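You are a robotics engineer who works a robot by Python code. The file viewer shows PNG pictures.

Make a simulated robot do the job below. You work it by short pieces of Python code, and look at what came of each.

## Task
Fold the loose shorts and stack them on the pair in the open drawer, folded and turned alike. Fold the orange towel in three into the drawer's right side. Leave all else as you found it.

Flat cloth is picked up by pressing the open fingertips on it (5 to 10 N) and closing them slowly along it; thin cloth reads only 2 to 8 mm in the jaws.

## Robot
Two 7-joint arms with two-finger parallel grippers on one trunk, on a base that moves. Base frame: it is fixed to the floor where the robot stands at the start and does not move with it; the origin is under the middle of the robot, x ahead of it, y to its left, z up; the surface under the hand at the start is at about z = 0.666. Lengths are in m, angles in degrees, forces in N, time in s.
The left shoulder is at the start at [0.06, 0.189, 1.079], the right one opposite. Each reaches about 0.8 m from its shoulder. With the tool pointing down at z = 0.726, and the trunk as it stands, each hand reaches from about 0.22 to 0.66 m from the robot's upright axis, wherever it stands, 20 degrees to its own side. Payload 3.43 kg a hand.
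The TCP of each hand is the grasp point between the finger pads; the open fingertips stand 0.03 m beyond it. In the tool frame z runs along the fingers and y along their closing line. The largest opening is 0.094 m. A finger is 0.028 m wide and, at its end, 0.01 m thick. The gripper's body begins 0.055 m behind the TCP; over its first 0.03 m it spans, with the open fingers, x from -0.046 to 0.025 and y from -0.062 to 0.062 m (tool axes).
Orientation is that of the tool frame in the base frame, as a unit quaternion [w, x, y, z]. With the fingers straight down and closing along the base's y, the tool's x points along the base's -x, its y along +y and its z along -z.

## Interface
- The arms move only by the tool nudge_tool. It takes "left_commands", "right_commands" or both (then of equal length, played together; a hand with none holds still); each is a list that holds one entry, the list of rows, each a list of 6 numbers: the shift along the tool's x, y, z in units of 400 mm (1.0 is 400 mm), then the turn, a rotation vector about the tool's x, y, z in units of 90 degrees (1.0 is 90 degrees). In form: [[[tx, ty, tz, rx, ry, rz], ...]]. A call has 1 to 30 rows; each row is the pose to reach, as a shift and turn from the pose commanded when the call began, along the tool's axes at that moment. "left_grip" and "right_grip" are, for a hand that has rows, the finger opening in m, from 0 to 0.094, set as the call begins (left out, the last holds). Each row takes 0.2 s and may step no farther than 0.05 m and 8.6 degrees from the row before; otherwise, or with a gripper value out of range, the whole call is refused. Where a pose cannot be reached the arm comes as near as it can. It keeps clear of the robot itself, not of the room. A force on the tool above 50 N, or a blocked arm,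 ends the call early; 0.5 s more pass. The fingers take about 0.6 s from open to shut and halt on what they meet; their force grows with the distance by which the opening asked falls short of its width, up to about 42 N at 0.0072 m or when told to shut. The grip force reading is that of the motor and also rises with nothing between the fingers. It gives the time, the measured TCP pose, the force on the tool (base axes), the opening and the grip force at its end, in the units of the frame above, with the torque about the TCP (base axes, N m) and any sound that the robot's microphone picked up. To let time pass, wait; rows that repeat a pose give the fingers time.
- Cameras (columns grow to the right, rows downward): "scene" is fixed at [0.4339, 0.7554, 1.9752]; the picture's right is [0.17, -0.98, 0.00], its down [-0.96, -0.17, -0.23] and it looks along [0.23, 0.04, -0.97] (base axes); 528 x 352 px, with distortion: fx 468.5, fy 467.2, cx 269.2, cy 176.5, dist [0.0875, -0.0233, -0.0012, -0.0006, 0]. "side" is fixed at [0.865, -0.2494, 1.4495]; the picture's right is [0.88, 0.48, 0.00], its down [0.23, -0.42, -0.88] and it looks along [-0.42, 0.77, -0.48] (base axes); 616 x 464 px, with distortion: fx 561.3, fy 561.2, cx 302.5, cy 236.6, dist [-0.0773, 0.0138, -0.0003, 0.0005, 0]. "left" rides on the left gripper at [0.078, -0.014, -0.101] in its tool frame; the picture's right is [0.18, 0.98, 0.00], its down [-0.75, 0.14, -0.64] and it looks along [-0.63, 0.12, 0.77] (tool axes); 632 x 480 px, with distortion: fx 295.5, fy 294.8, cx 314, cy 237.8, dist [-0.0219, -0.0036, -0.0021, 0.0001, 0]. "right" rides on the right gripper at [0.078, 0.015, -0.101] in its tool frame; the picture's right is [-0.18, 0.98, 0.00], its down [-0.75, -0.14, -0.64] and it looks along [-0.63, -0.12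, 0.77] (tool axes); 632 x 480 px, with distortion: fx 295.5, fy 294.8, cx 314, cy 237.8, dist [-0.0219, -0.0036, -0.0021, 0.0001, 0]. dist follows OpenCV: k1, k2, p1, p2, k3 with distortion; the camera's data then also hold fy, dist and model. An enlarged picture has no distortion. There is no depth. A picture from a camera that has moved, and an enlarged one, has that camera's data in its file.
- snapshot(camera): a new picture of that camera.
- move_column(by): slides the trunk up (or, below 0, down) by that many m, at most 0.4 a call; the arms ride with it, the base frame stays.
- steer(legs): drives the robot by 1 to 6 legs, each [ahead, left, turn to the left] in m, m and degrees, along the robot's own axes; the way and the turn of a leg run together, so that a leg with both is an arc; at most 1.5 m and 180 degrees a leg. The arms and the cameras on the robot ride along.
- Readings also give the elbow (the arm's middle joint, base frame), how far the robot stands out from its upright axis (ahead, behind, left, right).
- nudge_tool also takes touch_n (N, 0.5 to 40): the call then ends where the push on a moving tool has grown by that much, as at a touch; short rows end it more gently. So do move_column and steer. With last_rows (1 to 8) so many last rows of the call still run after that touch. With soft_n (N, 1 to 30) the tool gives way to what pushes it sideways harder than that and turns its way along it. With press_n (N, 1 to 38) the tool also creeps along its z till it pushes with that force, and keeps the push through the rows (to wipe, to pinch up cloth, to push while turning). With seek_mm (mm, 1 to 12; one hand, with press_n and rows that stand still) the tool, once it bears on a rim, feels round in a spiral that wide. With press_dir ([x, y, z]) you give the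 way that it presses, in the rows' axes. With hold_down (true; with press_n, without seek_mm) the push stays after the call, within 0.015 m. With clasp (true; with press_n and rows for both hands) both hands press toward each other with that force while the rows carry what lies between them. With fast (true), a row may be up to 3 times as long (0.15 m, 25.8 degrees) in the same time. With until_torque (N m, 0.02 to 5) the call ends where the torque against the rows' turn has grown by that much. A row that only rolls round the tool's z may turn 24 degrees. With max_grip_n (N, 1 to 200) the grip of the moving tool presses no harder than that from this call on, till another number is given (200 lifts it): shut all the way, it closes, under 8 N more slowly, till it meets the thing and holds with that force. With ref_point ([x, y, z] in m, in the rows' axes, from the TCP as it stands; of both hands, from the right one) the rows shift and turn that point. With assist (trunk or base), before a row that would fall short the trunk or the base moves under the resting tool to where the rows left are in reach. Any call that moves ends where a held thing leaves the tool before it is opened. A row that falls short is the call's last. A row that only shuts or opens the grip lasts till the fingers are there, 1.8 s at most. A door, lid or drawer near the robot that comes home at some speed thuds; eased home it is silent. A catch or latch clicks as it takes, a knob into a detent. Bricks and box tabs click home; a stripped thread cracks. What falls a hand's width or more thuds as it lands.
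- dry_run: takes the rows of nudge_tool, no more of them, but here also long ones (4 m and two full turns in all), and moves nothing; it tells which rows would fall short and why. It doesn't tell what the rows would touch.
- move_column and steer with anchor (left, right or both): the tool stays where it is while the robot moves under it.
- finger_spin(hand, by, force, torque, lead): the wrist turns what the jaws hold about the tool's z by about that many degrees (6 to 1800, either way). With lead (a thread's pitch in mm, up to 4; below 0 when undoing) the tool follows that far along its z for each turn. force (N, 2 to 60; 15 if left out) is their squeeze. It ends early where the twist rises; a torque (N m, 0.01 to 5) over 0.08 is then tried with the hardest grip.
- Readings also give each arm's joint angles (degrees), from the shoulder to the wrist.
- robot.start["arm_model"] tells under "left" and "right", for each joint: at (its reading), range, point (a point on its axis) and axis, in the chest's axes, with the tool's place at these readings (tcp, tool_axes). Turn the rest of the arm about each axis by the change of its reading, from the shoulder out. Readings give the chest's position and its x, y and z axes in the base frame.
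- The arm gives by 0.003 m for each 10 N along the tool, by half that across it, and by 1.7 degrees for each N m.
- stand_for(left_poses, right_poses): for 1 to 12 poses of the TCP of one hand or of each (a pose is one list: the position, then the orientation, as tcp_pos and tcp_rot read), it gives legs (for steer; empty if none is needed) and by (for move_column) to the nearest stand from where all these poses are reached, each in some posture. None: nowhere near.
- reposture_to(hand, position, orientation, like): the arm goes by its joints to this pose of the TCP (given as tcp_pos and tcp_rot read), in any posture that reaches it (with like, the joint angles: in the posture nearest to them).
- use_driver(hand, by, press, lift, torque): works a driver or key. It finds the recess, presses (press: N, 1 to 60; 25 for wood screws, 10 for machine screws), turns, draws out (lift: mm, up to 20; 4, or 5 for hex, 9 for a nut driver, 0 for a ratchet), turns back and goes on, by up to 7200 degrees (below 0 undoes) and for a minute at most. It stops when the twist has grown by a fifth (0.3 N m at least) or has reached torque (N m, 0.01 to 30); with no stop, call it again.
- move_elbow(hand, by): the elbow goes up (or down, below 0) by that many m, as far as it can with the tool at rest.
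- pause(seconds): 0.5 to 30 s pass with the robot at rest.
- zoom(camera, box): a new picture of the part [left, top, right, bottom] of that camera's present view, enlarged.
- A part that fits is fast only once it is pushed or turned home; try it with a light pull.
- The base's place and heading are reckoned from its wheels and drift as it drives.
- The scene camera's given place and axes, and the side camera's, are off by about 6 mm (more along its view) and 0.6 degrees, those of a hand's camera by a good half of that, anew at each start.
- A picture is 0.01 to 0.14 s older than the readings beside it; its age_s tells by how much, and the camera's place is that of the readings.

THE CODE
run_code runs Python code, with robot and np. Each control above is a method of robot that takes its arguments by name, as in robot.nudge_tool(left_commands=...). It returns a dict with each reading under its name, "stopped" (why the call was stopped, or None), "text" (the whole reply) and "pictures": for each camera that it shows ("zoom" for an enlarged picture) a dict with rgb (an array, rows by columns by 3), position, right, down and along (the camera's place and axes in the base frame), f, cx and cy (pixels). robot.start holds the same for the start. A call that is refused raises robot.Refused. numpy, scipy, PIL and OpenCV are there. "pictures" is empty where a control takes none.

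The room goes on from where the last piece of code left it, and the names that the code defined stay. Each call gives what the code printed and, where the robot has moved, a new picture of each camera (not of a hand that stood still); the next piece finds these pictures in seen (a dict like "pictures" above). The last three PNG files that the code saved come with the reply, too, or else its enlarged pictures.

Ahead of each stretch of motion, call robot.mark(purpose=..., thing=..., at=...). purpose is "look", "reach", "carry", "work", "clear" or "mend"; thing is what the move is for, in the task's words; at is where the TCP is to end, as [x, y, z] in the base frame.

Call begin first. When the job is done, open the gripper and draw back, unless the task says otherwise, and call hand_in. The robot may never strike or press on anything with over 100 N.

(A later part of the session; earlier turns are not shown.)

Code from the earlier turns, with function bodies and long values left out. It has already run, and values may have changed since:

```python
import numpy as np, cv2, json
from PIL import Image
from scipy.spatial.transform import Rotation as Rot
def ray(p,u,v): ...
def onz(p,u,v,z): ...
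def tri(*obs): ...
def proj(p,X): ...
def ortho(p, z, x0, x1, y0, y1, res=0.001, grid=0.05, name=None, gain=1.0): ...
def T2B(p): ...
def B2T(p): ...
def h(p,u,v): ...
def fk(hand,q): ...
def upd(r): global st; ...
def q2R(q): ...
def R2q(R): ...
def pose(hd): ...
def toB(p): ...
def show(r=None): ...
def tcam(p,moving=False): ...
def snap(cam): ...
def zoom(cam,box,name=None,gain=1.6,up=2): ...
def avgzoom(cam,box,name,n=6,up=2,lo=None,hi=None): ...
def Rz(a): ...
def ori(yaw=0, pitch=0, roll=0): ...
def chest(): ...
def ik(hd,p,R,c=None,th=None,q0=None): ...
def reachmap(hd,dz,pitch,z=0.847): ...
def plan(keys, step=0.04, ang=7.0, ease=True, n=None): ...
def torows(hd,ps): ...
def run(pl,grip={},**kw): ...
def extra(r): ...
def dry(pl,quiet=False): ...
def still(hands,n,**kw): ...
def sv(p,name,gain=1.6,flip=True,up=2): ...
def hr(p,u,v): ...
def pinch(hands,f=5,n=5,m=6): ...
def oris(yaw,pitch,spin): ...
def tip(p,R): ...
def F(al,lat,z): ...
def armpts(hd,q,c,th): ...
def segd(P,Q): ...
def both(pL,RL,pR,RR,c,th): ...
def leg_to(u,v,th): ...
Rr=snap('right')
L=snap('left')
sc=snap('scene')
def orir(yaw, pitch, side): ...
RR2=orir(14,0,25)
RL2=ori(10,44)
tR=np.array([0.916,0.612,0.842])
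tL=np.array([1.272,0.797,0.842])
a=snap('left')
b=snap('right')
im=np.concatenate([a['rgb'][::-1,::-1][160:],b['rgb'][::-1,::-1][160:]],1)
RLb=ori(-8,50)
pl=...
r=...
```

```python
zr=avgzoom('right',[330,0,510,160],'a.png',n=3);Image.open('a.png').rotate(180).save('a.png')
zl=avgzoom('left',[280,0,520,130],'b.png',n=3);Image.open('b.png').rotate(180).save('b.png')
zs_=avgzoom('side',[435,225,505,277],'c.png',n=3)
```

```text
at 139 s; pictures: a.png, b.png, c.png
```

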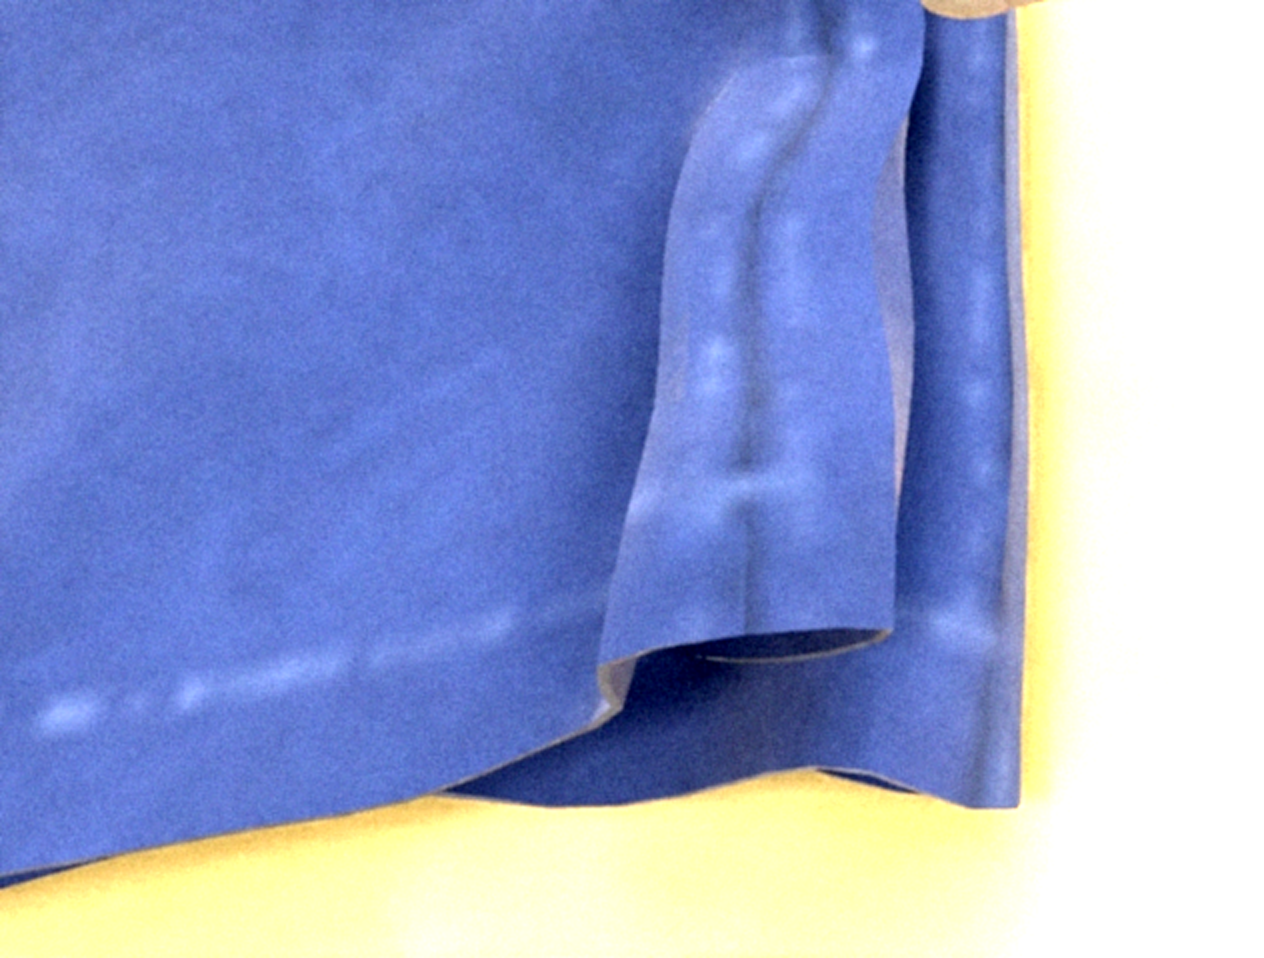

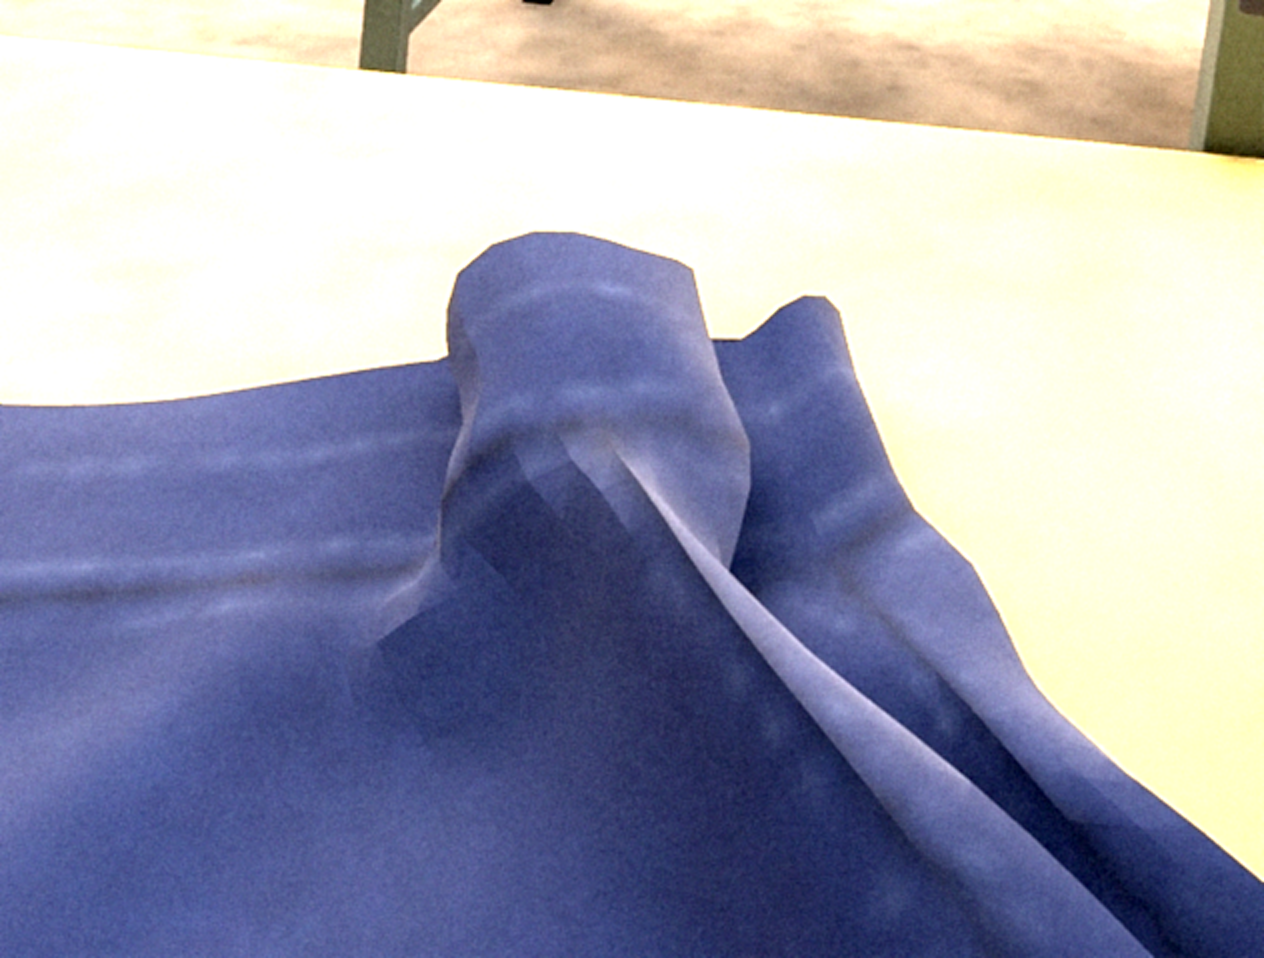

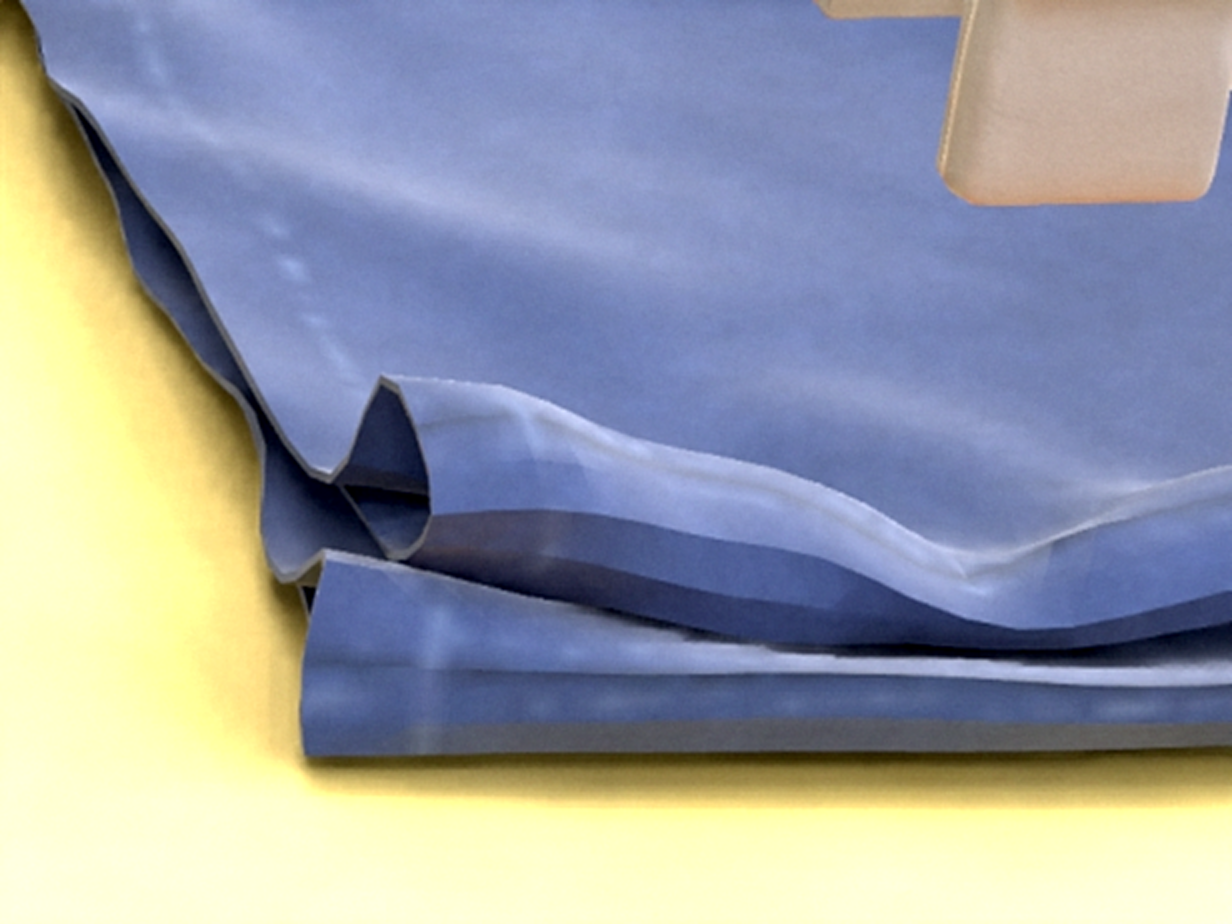

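```python
ang=np.radians(10.6);e2=np.array([np.cos(ang),np.sin(ang),0]);r2=np.array([np.sin(ang),-np.cos(ang),0])
C=np.array([1.009,0.869,0])
gL=C+0.036*r2+[0,0,0.855];gR=C+0.205*r2+[0,0,0.855]
RL=ori(-79.4);RR=ori(100.6)
pl=plan({'left':[(0.5,[1.08,0.82,0.96],ori(-50,14)),(1,gL+[0,0,0.06],RL)],
         'right':[(0.5,[1.0,0.60,0.96],ori(60)),(1,gR+[0,0,0.06],RR)]},step=0.035,ang=7.8)
print(gL,gR)
if dry(pl):
    robot.mark(purpose='reach',thing='loose shorts',at=toB(gR))
    r=run(pl,{'left':0.094,'right':0.094});show();extra(r)
    a=snap('left');b=snap('right')
    im=np.concatenate([a['rgb'][::-1,::-1][160:],b['rgb'][::-1,::-1][160:]],1)
    Image.fromarray(np.clip(255*(im/255.)**(1/1.8),0,255).astype(np.uint8)).save('c.png')
    ortho(snap('scene'),0.826,0.70,1.40,0.40,1.05,res=0.0007,name='b.png',gain=1.6)
```

```text
[1.0156 0.8336 0.855 ] [1.0467 0.6675 0.855 ]
16 rows: every row is in reach
t 143.2 stopped None
left [1.0164 0.8336 0.9152] z [ 0.  0. -1.] y [0.98 0.19 0.  ] F [0.2 0.3 0.3] w 0.0938 gf 0.2 q [-20.7, 51.0, 9.5, 87.3, 0.0, 32.0, -58.4]
right [1.0469 0.6677 0.9156] z [ 0.  0. -1.] y [-0.98 -0.19 -0.  ] F [ 0.1 -0.  -0.2] w 0.0937 gf 0.0 q [-6.5, 48.6, 15.5, 82.1, 0.2, 33.6, -94.4]
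robot [0.5317 0.8126] 0.09999999999999787 chest z 1.1839 out [0.58, 0.25, 0.27, 0.26]
  > left joints allow a turn about the tool's z of: [110.0, -230.0]
  > right joints allow a turn about the tool's z of: [260.0, -70.0]
at 143 s; pictures: scene, right, left, side, c.png, b.png
```

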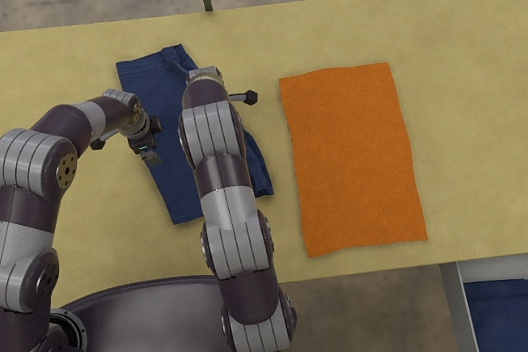

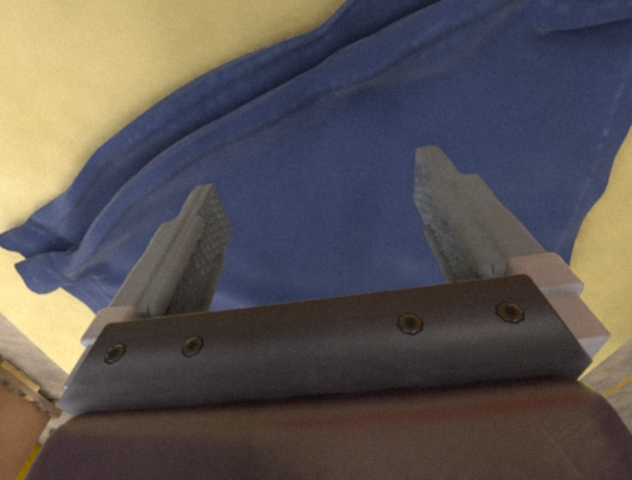

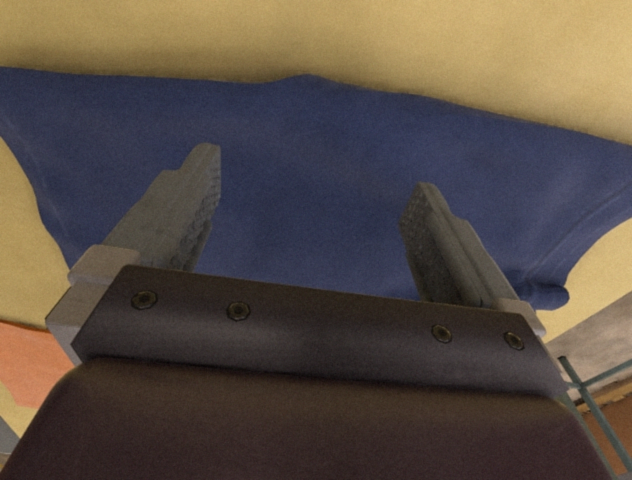

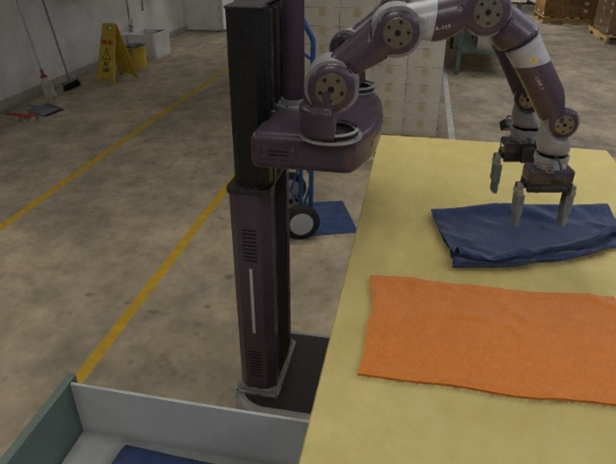

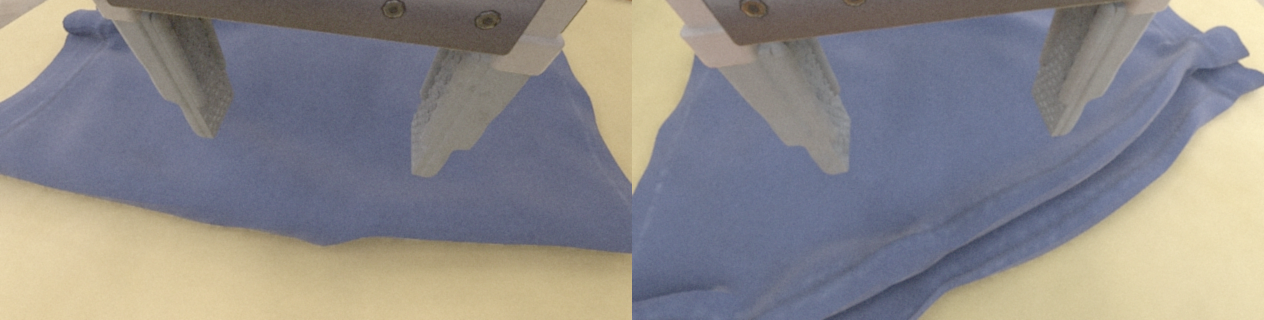

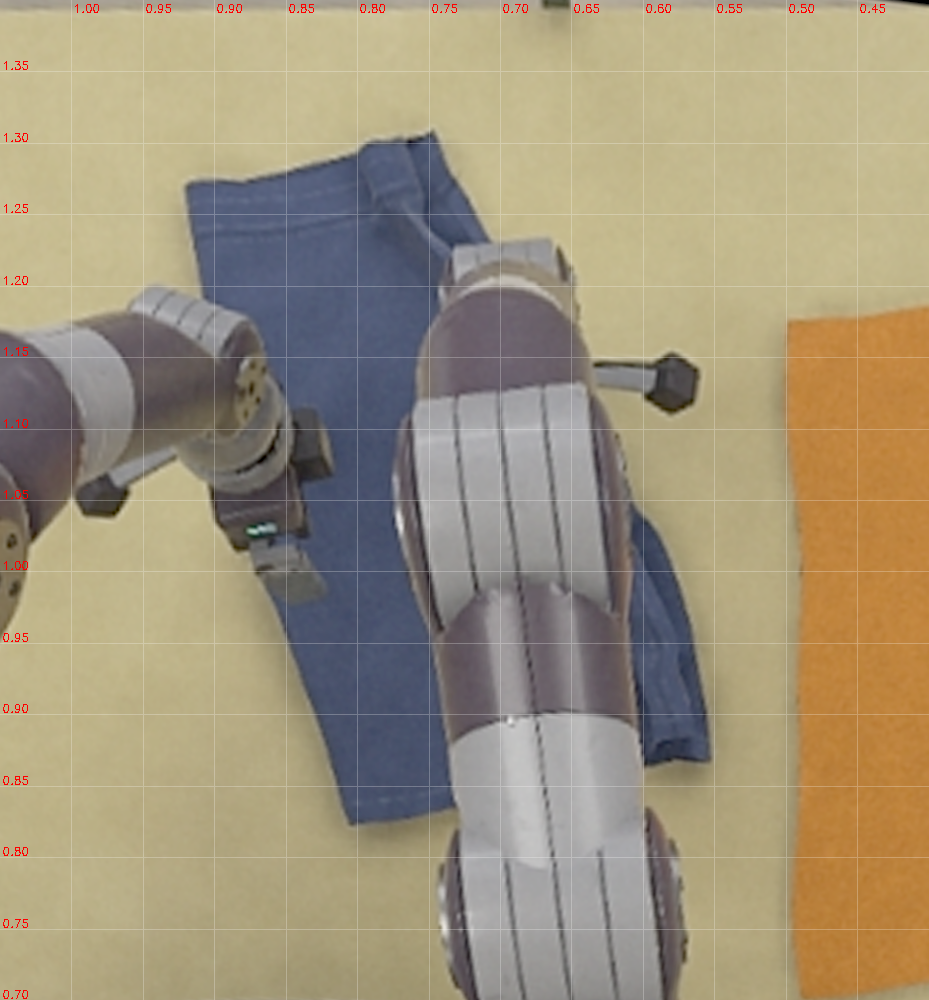

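```python
ims=[]
for hd,cam,g in [('left',a,gL),('right',b,gR)]:
    im=np.clip(255*(cam['rgb']/255.)**(1/1.8),0,255).astype(np.uint8).copy()
    for s in (1,-1):
        P=np.array([g+s*d*e2+w*r2 for d,w in [(0.047,-0.014),(0.047,0.014),(0.057,0.014),(0.057,-0.014)]]);P[:,2]=0.828
        cv2.polylines(im,[proj(cam,P).round().astype(np.int32)],True,(255,0,0),1)
    ims.append(im[::-1,::-1][160:])
Image.fromarray(np.concatenate(ims,1)).save('c.png')
```

```text
at 143 s; pictures: c.png
```

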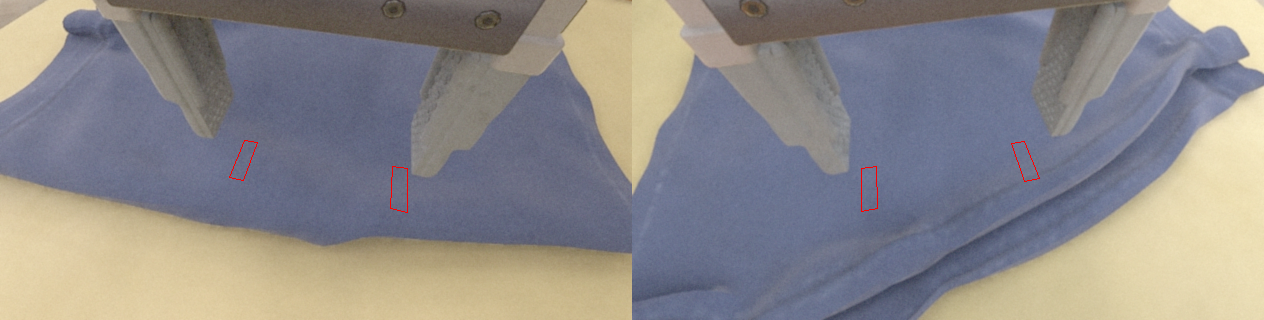

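```python
gR=gR+0.004*r2
pl=plan({'left':[(1,gL,RL)],'right':[(1,gR,RR)]},step=0.022)
r=run(pl)
pinch(['left','right'],f=8,n=5,m=8)
a=snap('left');b=snap('right')
im=np.concatenate([a['rgb'][::-1,::-1][160:],b['rgb'][::-1,::-1][160:]],1)
Image.fromarray(np.clip(255*(im/255.)**(1/1.8),0,255).astype(np.uint8)).save('c.png')
za=avgzoom('side',[460,170,616,287],'a.png',n=2)
```

```text
pressed [('left', array([1.0149, 0.8331, 0.851 ]), 6.9), ('right', array([1.0473, 0.664 , 0.8526]), 7.3)]
t 149.6 stopped None
left [1.0159 0.833  0.8528] z [ 0. -0. -1.] y [0.98 0.18 0.  ] F [1.  0.4 9.1] w 0.0087 gf 42.3 q [-20.6, 59.6, 11.6, 81.6, 0.6, 27.0, -59.2]
right [1.0467 0.6641 0.8553] z [ 0.  0. -1.] y [-0.98 -0.18 -0.  ] F [-0.9  1.8  6.8] w 0.0089 gf 42.6 q [-6.0, 56.9, 17.2, 76.9, 0.1, 28.7, -94.7]
robot [0.5318 0.8126] 0.09999999999999787 chest z 1.184 out [0.57, 0.25, 0.27, 0.26]
  > left joints allow a turn about the tool's z of: [110.0, -230.0]
  > right joints allow a turn about the tool's z of: [260.0, -70.0]
at 150 s; pictures: scene, right, left, side, c.png, a.png
```

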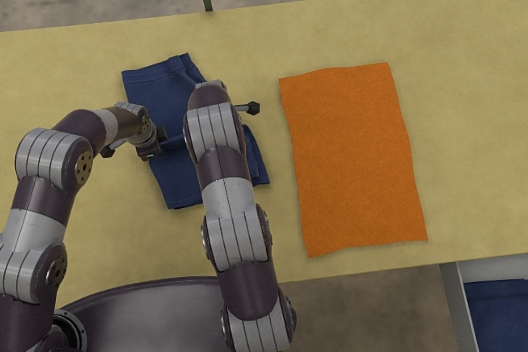

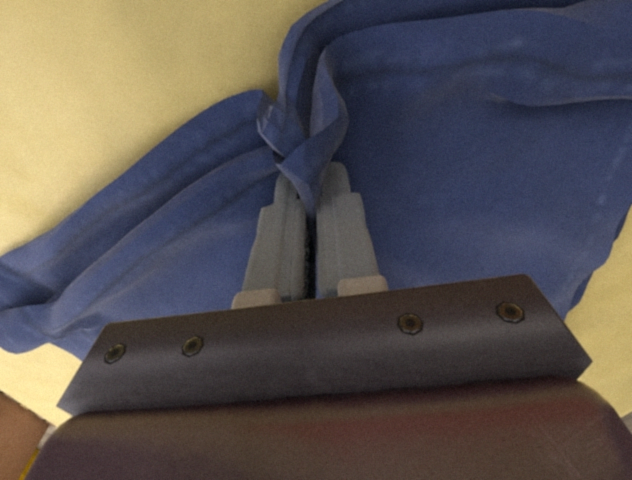

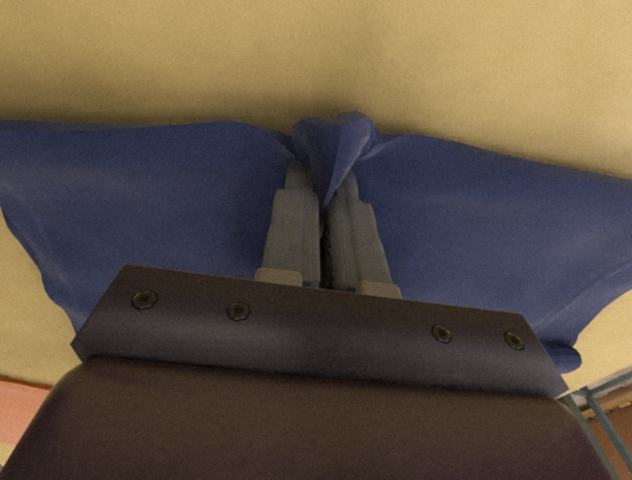

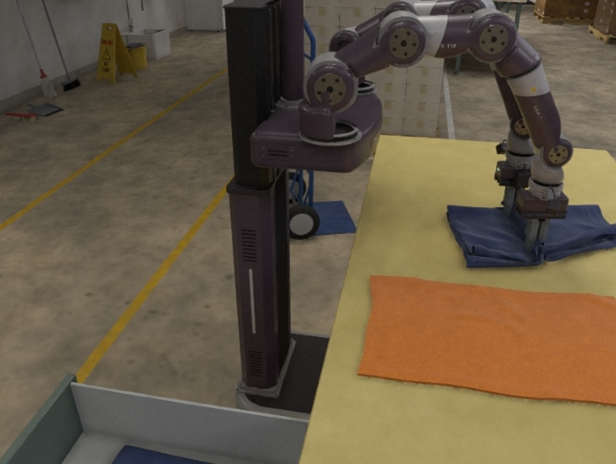

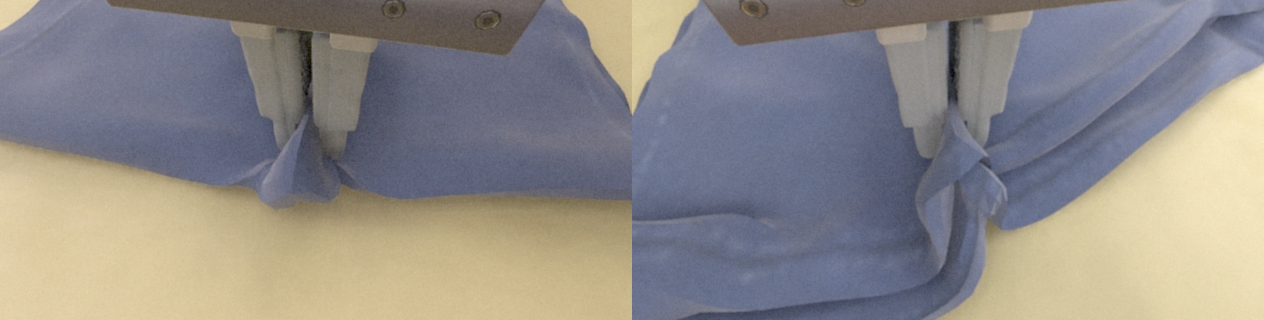

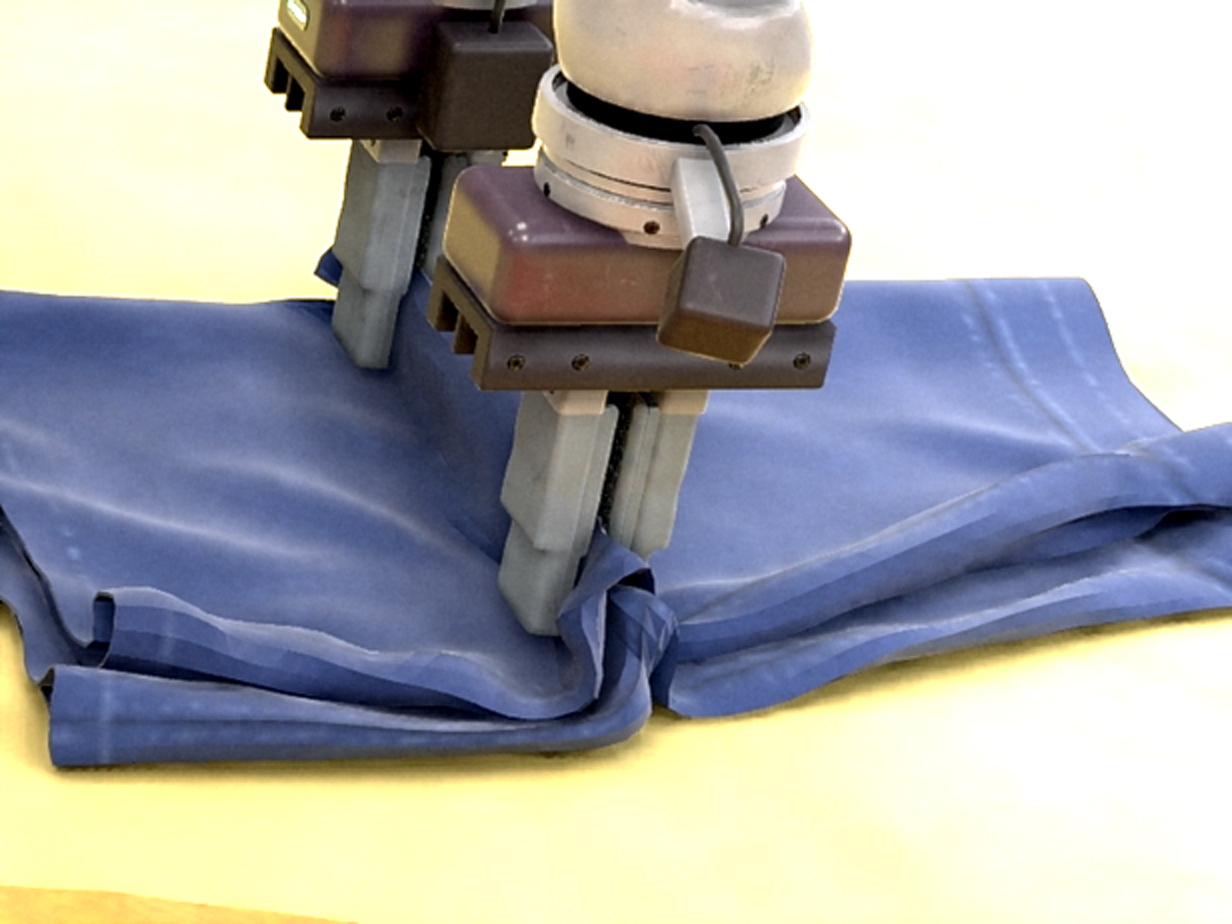

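```python
def orit(head,tilt,yaw): return Rz(head)@Rot.from_euler('y',-tilt,degrees=True).as_matrix()@ori(yaw)
def pair(mid,head,tilt,sp):
    nn=Rz(head)@np.array([0,1.,0]);RL=orit(head,tilt,-90);RR=orit(head,tilt,90)
    return (tip(np.array(mid)+nn*sp/2,RL),RL),(tip(np.array(mid)-nn*sp/2,RR),RR)
def pairplan(keys,sp,**kw):
    ks={'left':[],'right':[]}
    for f,mid,head,tilt in keys:
        l,r_=pair(mid,head,tilt,sp);ks['left'].append((f,*l));ks['right'].append((f,*r_))
    return plan(ks,**kw)
SP=0.172
pl=pairplan([(0.45,[1.03,0.75,0.97],9,4),(1,[1.0,0.78,1.10],0,19)],SP,step=0.028)
if dry(pl):
    robot.mark(purpose='work',thing='loose shorts',at=toB([1.0,0.69,1.13]))
    r=run(pl);show();extra(r)
    za=avgzoom('side',[430,60,616,250],'a.png',n=2)
    a=snap('left');b=snap('right')
    im=np.concatenate([a['rgb'][::-1,::-1][160:],b['rgb'][::-1,::-1][160:]],1)
    Image.fromarray(np.clip(255*(im/255.)**(1/1.8),0,255).astype(np.uint8)).save('c.png')
```

```text
14 rows: every row is in reach
t 152.8 stopped None
left [0.9889 0.8655 1.1255] z [ 0.32 -0.   -0.95] y [ 0.95 -0.01  0.32] F [ 0.4 -2.2 -1.4] w 0.0081 gf 41.5 q [-21.2, 13.7, 8.1, 109.7, -12.8, 31.4, -59.0]
right [0.9908 0.6942 1.1248] z [ 0.32  0.   -0.95] y [-0.95 -0.   -0.32] F [ 0.3  1.9 -1.7] w 0.0086 gf 42.0 q [-13.0, 8.2, 15.2, 108.1, -7.9, 30.6, -71.2]
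robot [0.5318 0.8126] 0.09999999999999787 chest z 1.1839 out [0.49, 0.25, 0.27, 0.27]
  > left joints allow a turn about the tool's z of: [110.0, -230.0]
  > right joints allow a turn about the tool's z of: [240.0, -100.0]
at 153 s; pictures: scene, right, left, side, a.png, c.png
```

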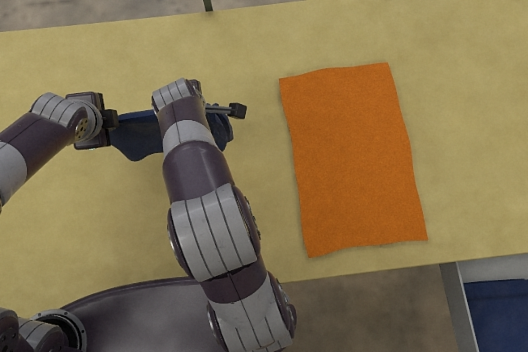

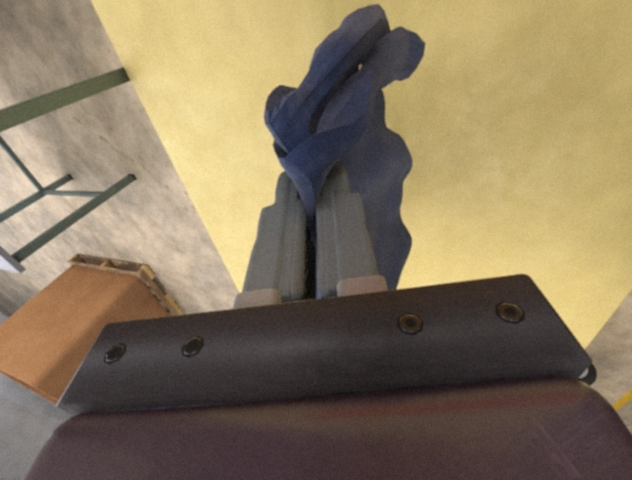

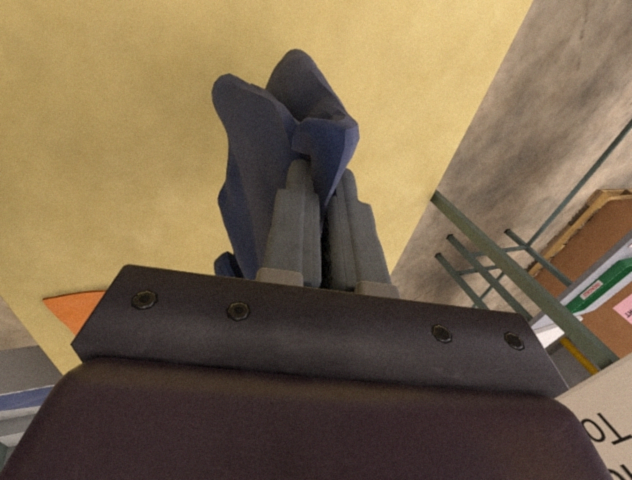

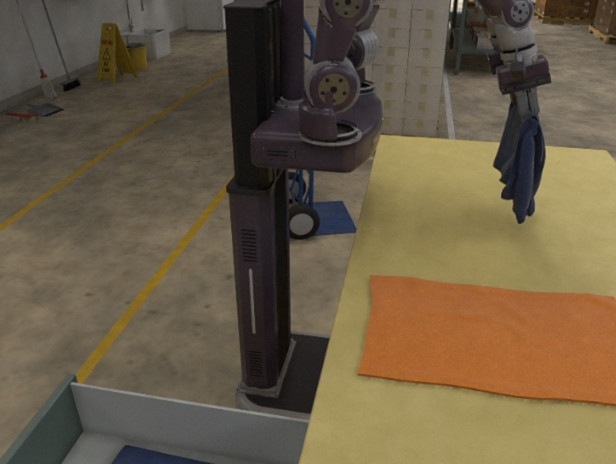

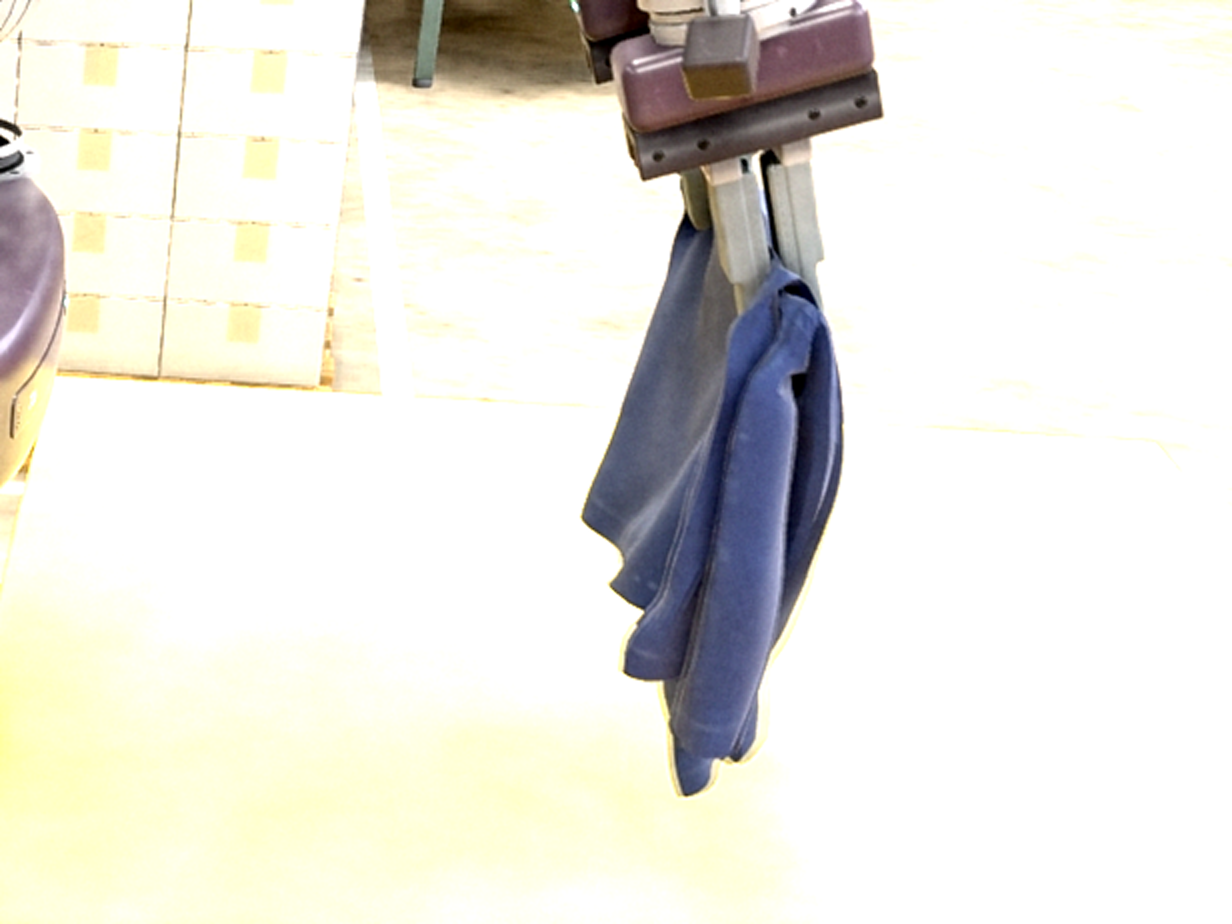

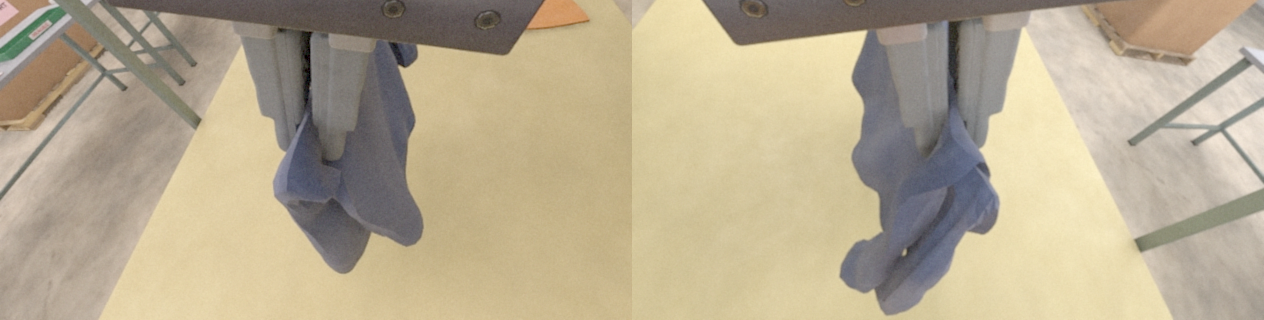

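```python
l1=leg_to(0.12,0.42,0)
l2=[-0.14,-0.454,0]
robot.mark(purpose='carry',thing='folded shorts',at=toB([0.345,-0.12,0.73]))
r=upd(robot.steer(legs=[l1,l2]));show();extra(r)
a=snap('left');b=snap('right')
ortho(a,0.675,0.15,0.75,-0.55,0.25,res=0.001,name='a.png',gain=1.4)
ortho(b,0.675,0.15,0.75,-0.55,0.25,res=0.001,name='b.png',gain=1.4);None
```

```text
t 159.7 stopped None
left [0.4478 0.0231 1.1247] z [ 0.32  0.   -0.95] y [0.95 0.   0.32] F [ 0.3 -2.2 -1. ] w 0.0081 gf 41.0 q [-21.1, 13.8, 8.1, 109.7, -12.8, 31.3, -59.0]
right [ 0.4512 -0.1485  1.125 ] z [ 0.32  0.01 -0.95] y [-0.95 -0.01 -0.32] F [ 0.3  1.7 -1.7] w 0.0086 gf 42.1 q [-13.0, 8.1, 15.2, 108.3, -7.8, 30.4, -71.3]
robot [-0.0094 -0.0429] 0.3000000000000007 chest z 1.184 out [0.49, 0.26, 0.27, 0.27]
at 160 s; pictures: scene, right, left, side, a.png, b.png
```

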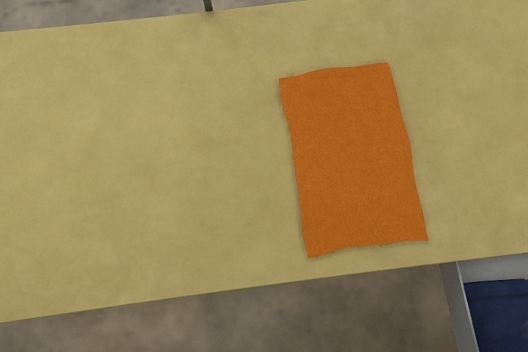

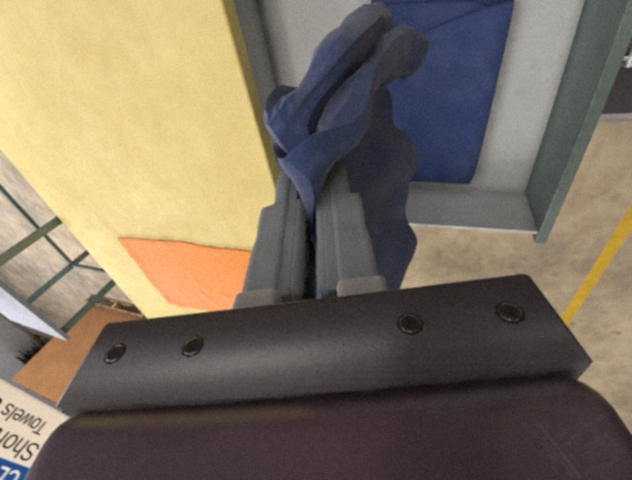

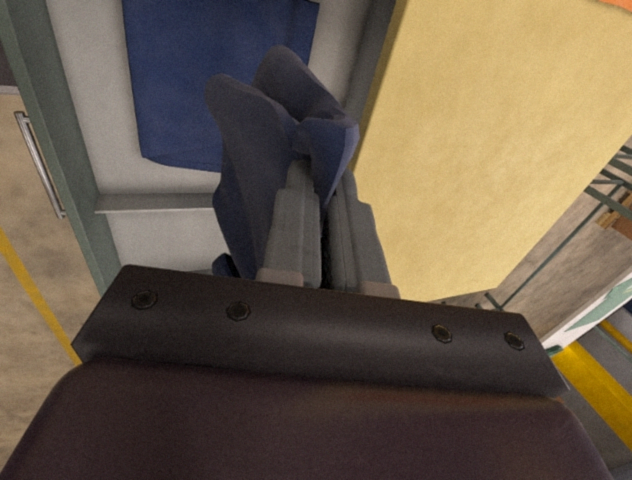

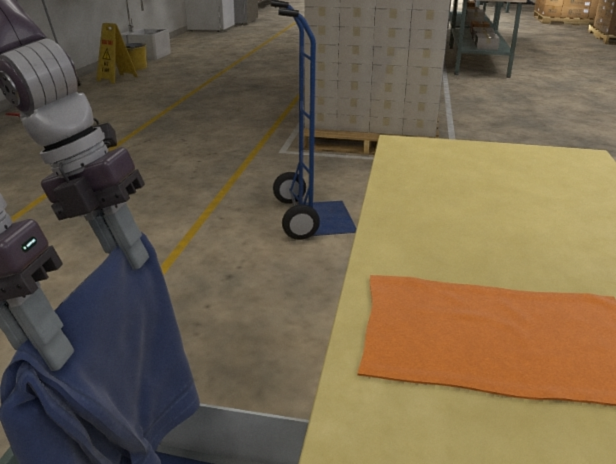

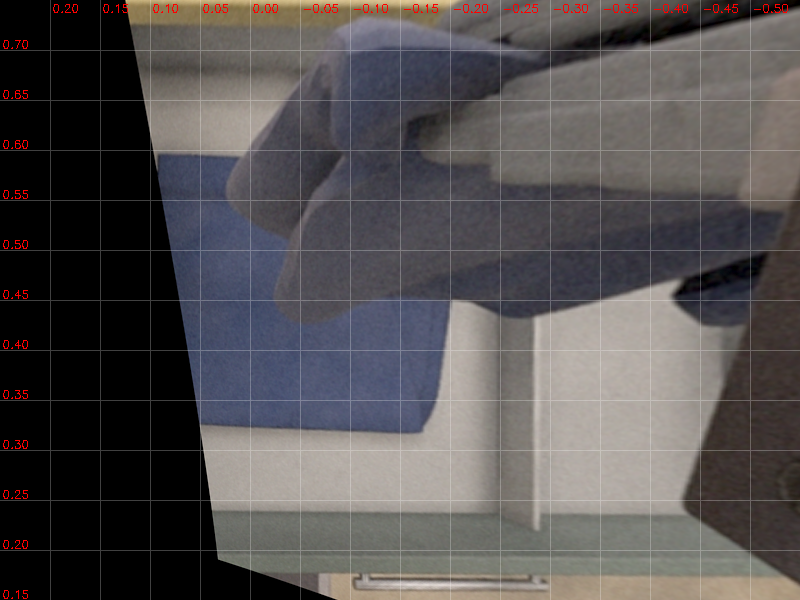

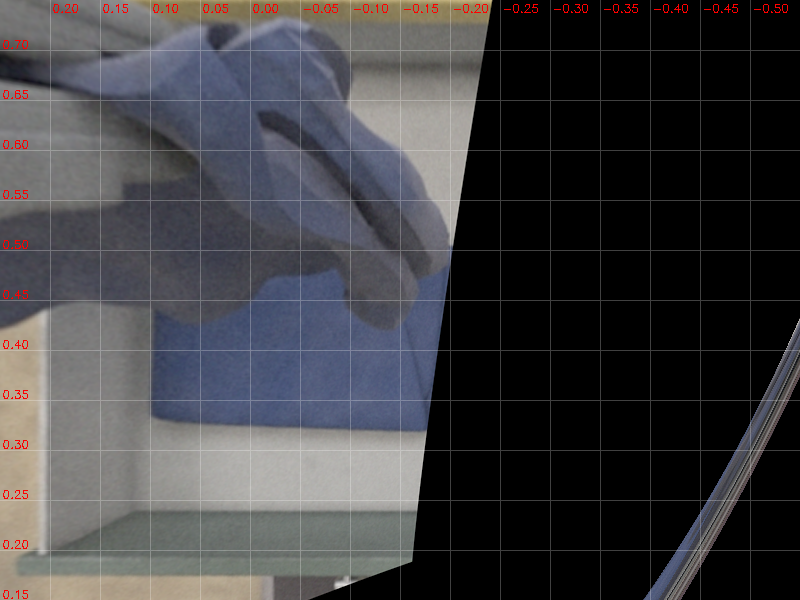

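```python
def vv(u): return -0.026-0.03*(u-0.365)
keys=[(0.28,[0.575,vv(.575),1.0],-1,19),(0.45,[0.603,vv(.6),0.915],-2,17),(0.62,[0.535,vv(.53),0.855],-2,18),(0.8,[0.445,vv(.44),0.785],-2,20),(1,[0.367,vv(.367),0.703],-2,24)]
pl=pairplan(keys,SP,step=0.028)
if dry(pl):
    r=run(pl);show();extra(r)
    a=snap('left');b=snap('right')
    im=np.concatenate([a['rgb'][::-1,::-1][160:],b['rgb'][::-1,::-1][160:]],1)
    Image.fromarray(np.clip(255*(im/255.)**(1/1.8),0,255).astype(np.uint8)).save('c.png')
    za=avgzoom('side',[0,330,330,464],'a.png',n=2)
    zb=avgzoom('scene',[430,250,528,352],'b.png',n=2)
```

```text
28 rows: every row is in reach
t 169.0 stopped None
left [0.3575 0.0609 0.7304] z [ 0.41 -0.02 -0.91] y [ 0.91 -0.03  0.41] F [ 0.5 -0.5  0.4] w 0.0081 gf 40.8 q [-21.1, 34.5, 93.1, 50.1, -159.6, 21.9, 88.3]
right [ 0.3527 -0.1117  0.7302] z [ 0.41 -0.01 -0.91] y [-0.91  0.03 -0.41] F [ 0.8  0.3 -0.2] w 0.0086 gf 41.9 q [-28.4, 33.8, 96.1, 44.9, -142.6, 19.6, 82.7]
robot [-0.0094 -0.0428] 0.3000000000000007 chest z 1.1803 out [0.4, 0.26, 0.27, 0.28]
  > left joints allow a turn about the tool's z of: [260.0, -80.0]
  > right joints allow a turn about the tool's z of: [90.0, -270.0]
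at 169 s; pictures: scene, right, left, side, c.png, a.png, b.png
```

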